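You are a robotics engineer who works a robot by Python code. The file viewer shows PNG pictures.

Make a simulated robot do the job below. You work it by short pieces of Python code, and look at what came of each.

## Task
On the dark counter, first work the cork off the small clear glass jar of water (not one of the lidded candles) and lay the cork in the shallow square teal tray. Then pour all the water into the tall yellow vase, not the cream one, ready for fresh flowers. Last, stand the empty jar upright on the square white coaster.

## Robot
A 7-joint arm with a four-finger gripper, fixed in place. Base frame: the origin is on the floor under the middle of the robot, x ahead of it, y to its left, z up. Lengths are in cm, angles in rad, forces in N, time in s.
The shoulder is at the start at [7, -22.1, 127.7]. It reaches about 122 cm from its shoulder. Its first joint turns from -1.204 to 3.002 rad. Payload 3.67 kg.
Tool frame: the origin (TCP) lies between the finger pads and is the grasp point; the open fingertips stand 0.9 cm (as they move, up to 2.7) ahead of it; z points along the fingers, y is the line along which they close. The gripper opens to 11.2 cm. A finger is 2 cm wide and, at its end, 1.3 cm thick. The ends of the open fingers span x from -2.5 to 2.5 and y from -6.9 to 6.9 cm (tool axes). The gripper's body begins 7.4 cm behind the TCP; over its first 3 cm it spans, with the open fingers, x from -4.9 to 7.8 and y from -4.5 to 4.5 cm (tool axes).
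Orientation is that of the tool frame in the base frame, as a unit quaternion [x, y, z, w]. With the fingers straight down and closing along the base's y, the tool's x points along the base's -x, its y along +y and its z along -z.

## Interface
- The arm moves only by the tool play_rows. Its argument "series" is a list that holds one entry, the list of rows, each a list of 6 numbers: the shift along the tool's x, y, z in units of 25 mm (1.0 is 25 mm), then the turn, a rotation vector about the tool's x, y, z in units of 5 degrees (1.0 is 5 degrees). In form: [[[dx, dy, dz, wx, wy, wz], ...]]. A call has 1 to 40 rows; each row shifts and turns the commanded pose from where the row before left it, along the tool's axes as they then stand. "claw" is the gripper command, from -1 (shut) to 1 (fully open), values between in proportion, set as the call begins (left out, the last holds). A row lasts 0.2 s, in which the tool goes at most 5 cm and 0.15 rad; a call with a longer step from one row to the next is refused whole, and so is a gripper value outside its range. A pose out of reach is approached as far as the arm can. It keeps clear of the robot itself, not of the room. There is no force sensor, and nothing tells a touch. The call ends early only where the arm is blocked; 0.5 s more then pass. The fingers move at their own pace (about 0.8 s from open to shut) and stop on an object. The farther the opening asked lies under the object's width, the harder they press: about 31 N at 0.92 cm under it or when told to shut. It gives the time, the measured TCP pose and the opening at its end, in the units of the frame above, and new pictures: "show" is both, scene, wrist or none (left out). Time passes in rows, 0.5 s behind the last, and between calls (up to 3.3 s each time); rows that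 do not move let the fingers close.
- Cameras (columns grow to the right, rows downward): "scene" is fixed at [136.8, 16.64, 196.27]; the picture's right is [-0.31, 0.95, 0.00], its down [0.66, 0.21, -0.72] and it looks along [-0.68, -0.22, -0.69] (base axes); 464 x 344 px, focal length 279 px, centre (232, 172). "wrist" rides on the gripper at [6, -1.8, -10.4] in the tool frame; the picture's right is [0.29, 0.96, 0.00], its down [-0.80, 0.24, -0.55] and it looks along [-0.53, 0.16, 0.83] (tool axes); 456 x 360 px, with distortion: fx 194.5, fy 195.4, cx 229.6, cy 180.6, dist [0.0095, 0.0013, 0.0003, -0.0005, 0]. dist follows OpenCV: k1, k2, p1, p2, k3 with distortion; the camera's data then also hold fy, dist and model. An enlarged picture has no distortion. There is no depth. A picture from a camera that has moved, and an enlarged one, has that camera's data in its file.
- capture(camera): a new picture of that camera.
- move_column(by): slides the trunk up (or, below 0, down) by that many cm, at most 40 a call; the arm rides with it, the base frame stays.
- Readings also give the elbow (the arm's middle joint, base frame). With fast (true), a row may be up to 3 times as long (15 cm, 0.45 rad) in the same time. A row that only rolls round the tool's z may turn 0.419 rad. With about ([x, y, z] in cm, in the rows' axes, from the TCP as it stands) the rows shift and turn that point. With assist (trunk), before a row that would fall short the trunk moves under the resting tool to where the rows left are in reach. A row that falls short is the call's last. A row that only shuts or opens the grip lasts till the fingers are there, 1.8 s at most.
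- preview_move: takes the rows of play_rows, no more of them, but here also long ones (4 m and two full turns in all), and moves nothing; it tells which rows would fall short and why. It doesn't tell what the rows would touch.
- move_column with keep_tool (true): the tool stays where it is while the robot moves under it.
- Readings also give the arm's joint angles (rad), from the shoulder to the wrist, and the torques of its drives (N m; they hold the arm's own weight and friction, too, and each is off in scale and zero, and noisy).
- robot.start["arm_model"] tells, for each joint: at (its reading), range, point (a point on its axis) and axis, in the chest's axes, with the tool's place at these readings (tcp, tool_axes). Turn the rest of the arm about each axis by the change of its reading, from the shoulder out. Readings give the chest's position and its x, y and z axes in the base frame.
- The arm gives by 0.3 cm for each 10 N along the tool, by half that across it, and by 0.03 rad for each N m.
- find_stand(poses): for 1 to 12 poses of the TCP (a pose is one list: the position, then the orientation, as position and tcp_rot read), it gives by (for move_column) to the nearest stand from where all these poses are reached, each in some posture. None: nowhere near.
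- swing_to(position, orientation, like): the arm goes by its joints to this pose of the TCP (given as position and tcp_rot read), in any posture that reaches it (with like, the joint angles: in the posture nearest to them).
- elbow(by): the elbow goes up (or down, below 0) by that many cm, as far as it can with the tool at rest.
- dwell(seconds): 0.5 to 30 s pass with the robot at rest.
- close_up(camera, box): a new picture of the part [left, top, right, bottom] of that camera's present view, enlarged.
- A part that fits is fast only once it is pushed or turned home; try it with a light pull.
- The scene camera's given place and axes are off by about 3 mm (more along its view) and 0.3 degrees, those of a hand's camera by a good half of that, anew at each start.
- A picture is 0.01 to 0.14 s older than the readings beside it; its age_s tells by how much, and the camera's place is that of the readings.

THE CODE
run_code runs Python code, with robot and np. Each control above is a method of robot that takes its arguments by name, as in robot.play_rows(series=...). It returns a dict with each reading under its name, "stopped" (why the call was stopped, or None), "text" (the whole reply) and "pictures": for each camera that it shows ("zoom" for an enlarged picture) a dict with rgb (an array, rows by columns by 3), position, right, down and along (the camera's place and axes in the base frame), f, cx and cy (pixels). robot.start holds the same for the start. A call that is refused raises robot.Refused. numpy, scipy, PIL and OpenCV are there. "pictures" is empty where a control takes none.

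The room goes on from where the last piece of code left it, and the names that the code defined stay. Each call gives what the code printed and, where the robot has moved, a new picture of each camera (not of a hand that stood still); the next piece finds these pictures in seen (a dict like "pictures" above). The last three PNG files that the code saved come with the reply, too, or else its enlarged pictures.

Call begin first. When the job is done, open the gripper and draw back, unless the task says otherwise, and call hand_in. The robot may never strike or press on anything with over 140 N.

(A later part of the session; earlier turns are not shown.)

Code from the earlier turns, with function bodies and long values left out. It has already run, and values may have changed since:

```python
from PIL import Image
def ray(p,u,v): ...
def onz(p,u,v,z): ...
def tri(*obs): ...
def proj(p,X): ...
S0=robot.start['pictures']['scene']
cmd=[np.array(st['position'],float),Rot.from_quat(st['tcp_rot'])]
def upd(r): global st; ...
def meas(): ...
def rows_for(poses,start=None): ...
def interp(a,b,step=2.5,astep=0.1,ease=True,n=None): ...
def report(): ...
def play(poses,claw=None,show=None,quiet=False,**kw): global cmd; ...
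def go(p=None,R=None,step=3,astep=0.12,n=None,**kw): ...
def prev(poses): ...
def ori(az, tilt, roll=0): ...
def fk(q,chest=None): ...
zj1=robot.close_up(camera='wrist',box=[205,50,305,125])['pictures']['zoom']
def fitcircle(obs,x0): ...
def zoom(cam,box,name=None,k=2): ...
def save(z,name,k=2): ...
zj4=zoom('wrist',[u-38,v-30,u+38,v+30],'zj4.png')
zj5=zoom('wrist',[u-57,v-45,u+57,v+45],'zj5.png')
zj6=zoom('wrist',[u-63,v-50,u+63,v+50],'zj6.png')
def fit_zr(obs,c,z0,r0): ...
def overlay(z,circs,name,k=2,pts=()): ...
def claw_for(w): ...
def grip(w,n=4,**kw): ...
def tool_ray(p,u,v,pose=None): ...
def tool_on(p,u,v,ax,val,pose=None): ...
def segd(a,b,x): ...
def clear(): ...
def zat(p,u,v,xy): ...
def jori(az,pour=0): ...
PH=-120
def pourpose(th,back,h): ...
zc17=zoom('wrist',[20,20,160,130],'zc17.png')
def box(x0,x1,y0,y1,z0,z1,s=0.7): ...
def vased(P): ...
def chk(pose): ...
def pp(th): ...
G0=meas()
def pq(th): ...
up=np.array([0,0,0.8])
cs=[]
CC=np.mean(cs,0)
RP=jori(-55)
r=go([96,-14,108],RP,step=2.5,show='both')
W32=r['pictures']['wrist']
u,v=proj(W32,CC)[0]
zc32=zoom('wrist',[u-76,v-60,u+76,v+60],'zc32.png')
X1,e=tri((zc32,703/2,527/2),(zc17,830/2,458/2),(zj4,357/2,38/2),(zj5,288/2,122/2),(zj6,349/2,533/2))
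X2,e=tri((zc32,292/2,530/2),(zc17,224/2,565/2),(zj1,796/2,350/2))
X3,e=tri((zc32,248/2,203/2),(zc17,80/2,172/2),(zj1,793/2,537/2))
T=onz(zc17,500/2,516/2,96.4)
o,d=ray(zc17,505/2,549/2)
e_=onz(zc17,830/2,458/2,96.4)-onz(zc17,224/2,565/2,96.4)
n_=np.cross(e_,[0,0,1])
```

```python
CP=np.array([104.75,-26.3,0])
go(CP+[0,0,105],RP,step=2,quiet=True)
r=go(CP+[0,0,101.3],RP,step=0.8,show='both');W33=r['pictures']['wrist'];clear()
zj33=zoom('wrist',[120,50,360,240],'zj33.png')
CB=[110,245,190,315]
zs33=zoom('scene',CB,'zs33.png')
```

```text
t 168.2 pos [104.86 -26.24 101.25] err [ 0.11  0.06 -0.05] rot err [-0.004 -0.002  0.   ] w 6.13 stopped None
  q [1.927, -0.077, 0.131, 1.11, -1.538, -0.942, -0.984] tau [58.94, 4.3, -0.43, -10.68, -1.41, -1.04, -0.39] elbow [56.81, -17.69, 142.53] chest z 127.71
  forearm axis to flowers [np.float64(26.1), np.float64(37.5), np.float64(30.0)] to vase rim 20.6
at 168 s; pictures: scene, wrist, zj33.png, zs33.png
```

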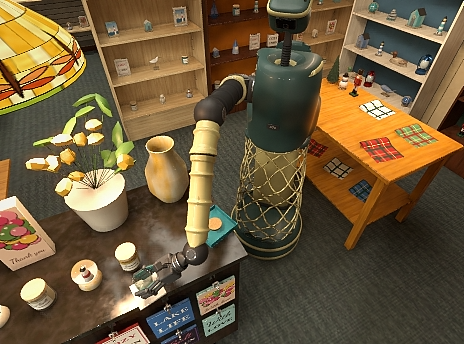

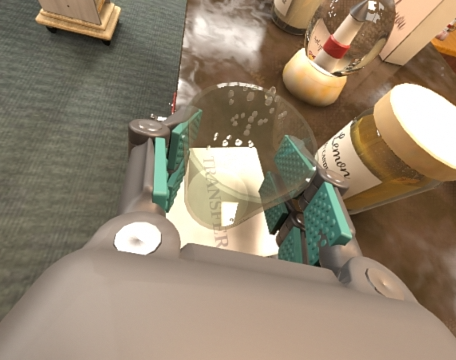

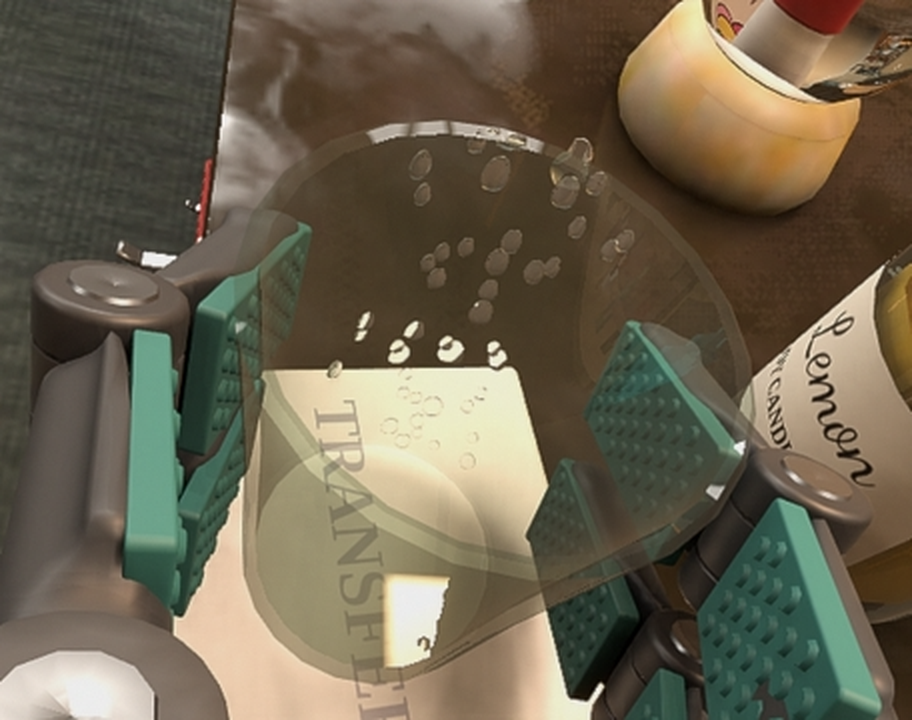

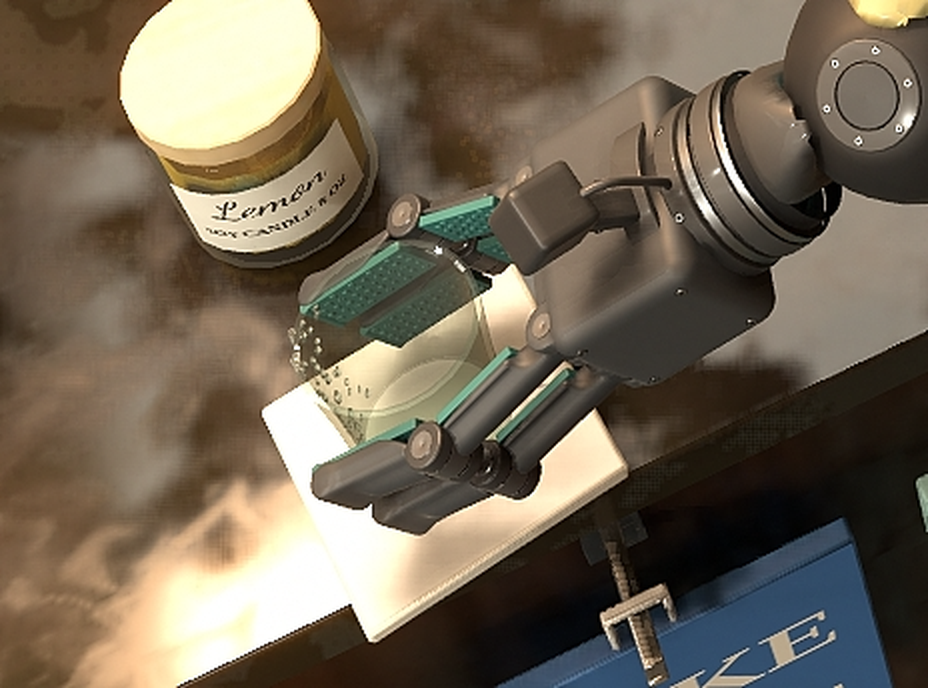

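```python
P,R=meas()
a=onz(zj33,262/2,369/2,96.45);b=onz(zj33,514/2,367/2,96.45);print(a,b,np.linalg.norm(a-b))
e_=(b-a)/np.linalg.norm(b-a);n_=np.cross(e_,[0,0,1]);print('TCP from far edge',(P-a)@n_,'along',(P-(a+b)/2)@e_)
for z in (101.0,100.8):
    go(CP+[0,0,z],RP,n=3)
```

```text
[109.854 -27.931  96.45 ] [105.963 -33.275  96.45 ] 6.610352013089788
TCP from far edge 5.032457410720839 along -1.7334808010212377
t 169.0 pos [104.81 -26.01 100.97] err [ 0.06  0.29 -0.03] rot err [-0.004 -0.002  0.   ] w 6.13 stopped None
  q [1.923, -0.079, 0.129, 1.108, -1.538, -0.941, -0.981] tau [58.82, 4.15, -0.43, -10.68, -1.44, -1.04, -0.34] elbow [56.95, -17.69, 142.07] chest z 127.71
t 169.9 pos [104.8  -26.19 100.97] err [0.05 0.11 0.17] rot err [-0.003 -0.001 -0.002] w 6.13 stopped None
  q [1.923, -0.079, 0.127, 1.11, -1.538, -0.941, -0.981] tau [58.32, 4.5, 0.13, -10.51, -1.27, -1.07, -0.39] elbow [56.95, -17.69, 142.07] chest z 127.71
at 170 s; pictures: scene, wrist
```

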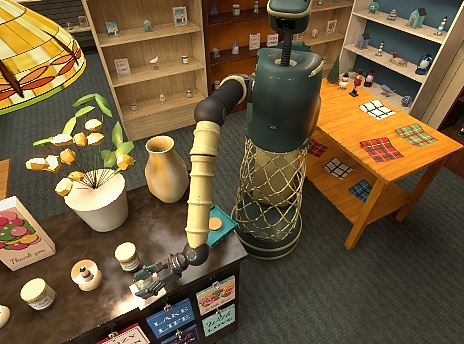

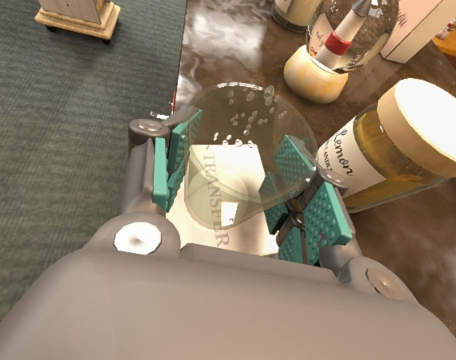

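```python
go(CP+[0,0,100.6],RP,n=3)
zj34=zoom('wrist',[120,50,360,240],'zj34.png')
```

```text
t 170.6 pos [104.81 -26.19 100.96] err [0.06 0.11 0.36] rot err [-0.004  0.001  0.002] w 6.13 stopped None
  q [1.922, -0.08, 0.127, 1.107, -1.538, -0.941, -0.983] tau [53.44, 3.42, 1.5, -8.63, -0.54, -0.31, -0.28] elbow [57.21, -17.56, 141.85] chest z 127.75
at 171 s; pictures: scene, wrist, zj34.png
```

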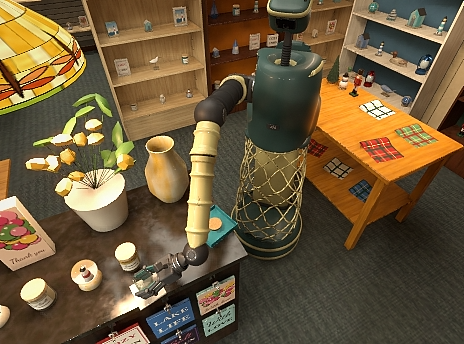

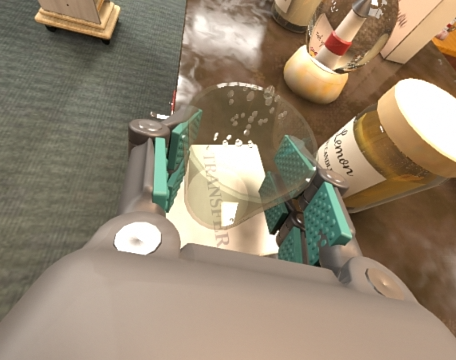

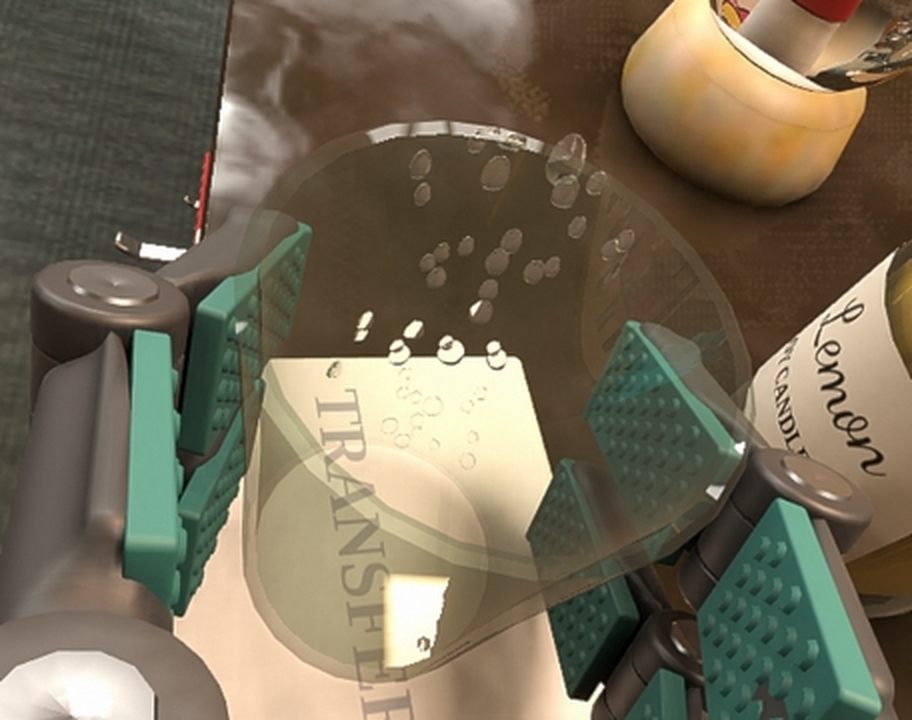

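```python
go(CP+[0,0,100.88],RP,n=2,quiet=True)
grip(6.8,n=4,quiet=True)
grip(8.8,n=4)
zp=RP.apply([0,0,1])
r=go(cmd[0]-11*zp,RP,step=1.2,show='both');W35=r['pictures']['wrist']
zj35=zoom('wrist',[140,40,320,182],'zj35.png')
zs35=zoom('scene',CB,'zs35.png')
```

```text
t 173.7 pos [104.79 -26.23 100.86] err [ 0.04  0.07 -0.02] rot err [-0.005  0.001 -0.   ] w 8.79 stopped None
  q [1.922, -0.079, 0.127, 1.107, -1.536, -0.939, -0.984] tau [58.43, 3.98, -0.2, -10.7, -1.29, -1.05, -0.37] elbow [57.21, -17.56, 141.85] chest z 127.74
t 176.8 pos [ 99.1  -18.27 106.42] err [-0.186  0.227  0.04 ] rot err [-0.003  0.     0.   ] w 8.79 stopped None
  q [2.075, -0.162, 0.178, 1.299, -1.489, -1.004, -0.915] tau [54.02, 7.2, -0.26, -10.64, -1.2, -1.24, -0.41] elbow [53.87, -13.06, 149.05] chest z 127.77
at 177 s; pictures: scene, wrist, zj35.png, zs35.png
```

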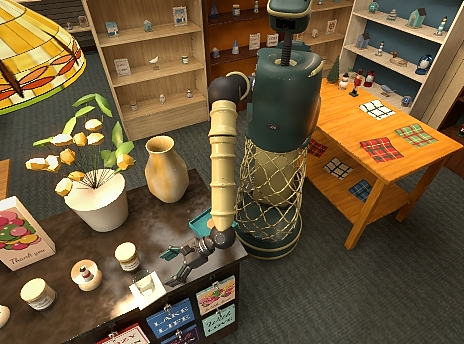

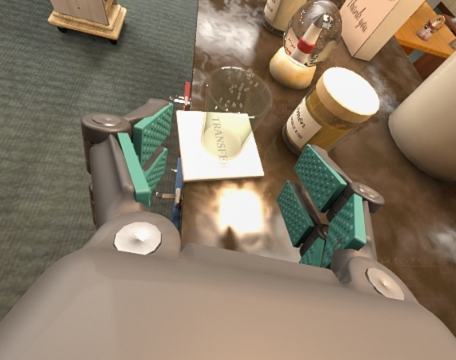

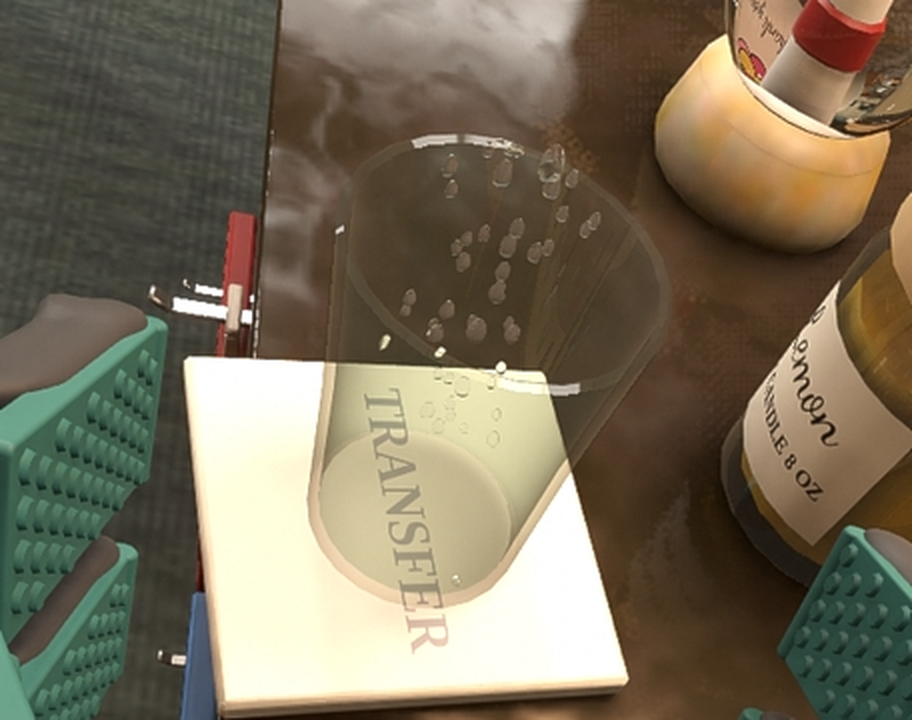

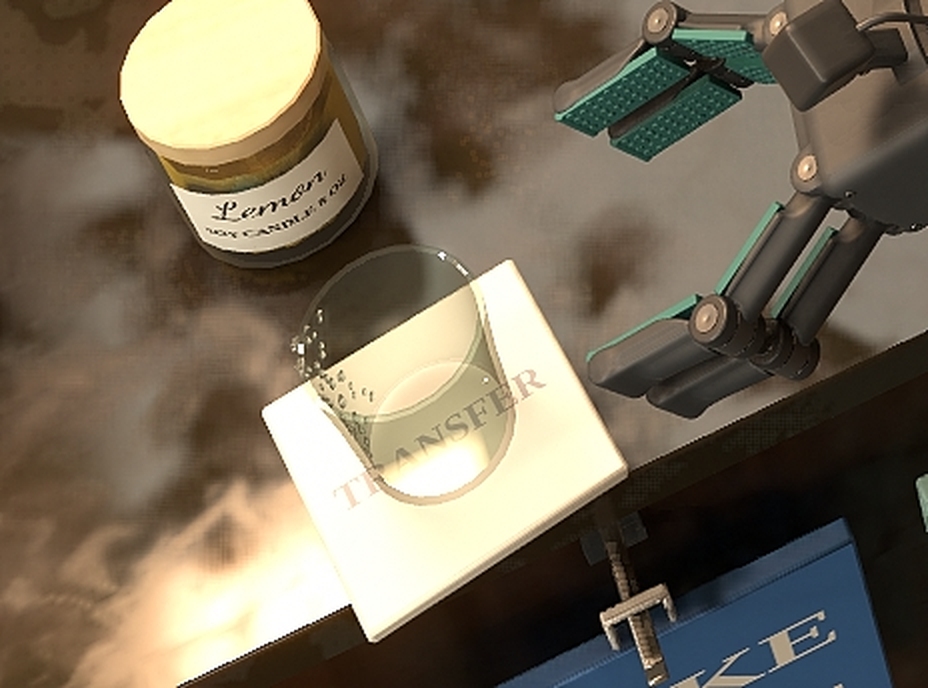

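```python
go([88,-8,120],RP,claw=1.0,quiet=True)
r=go([68,6,138],ori(-55,45,180),show='both');S9=r['pictures']['scene']
a=np.hstack([S0['rgb'][85:344,0:260],S9['rgb'][85:344,0:260]])
Image.fromarray(a).resize((a.shape[1]*3,a.shape[0]*3),Image.LANCZOS).save('cmp.png')
z=zoom('scene',[105,170,265,315],'end.png')
```

```text
t 183.8 pos [ 68.01   6.07 137.96] err [ 0.01  0.07 -0.04] rot err [ 0.001 -0.002 -0.002] w 11.2 stopped None
  q [2.719, -0.101, 0.778, 1.71, -1.019, -1.396, -1.03] tau [32.06, 18.61, 3.46, -11.25, -1.36, -0.75, -0.39] elbow [30.4, -14.46, 173.91] chest z 127.76
at 184 s; pictures: scene, wrist, cmp.png, end.png
```

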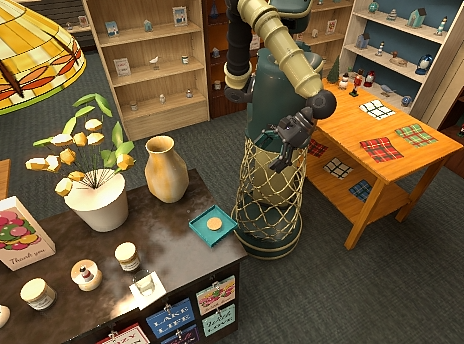

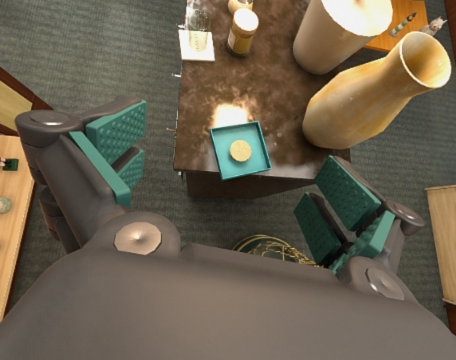

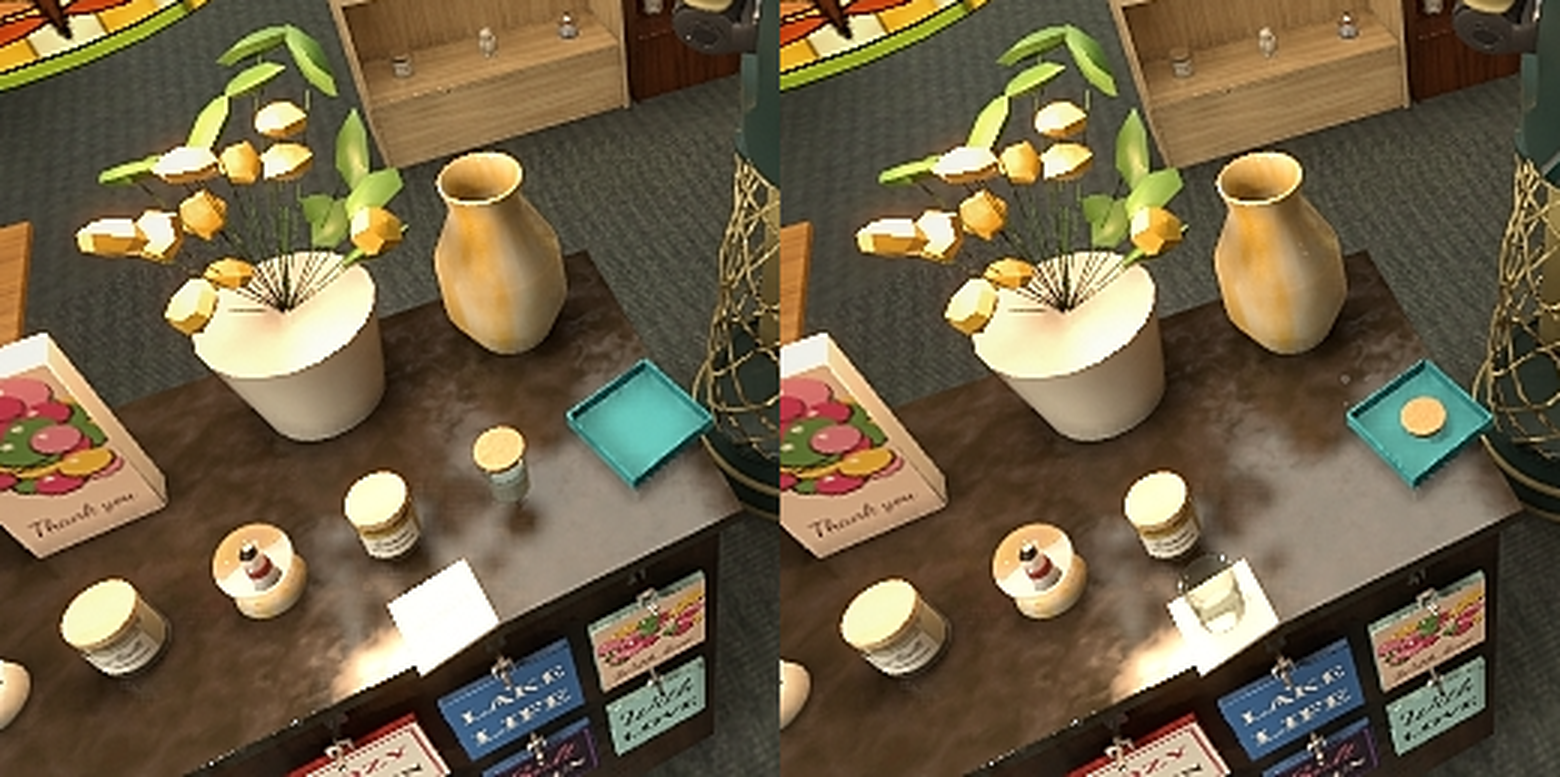

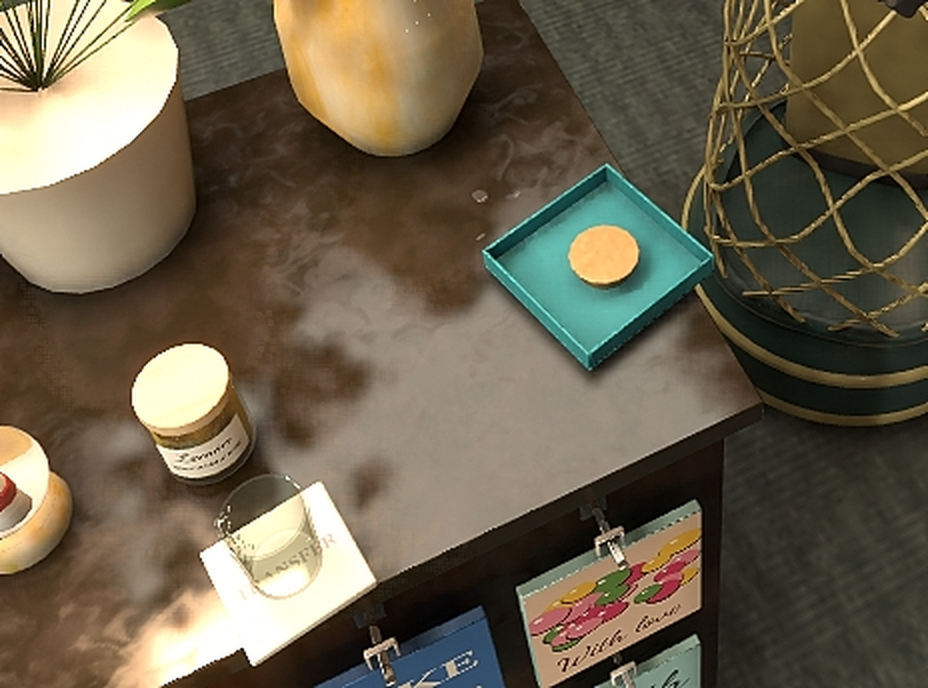

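Request:
hand_in()

```text
Handed in.
```

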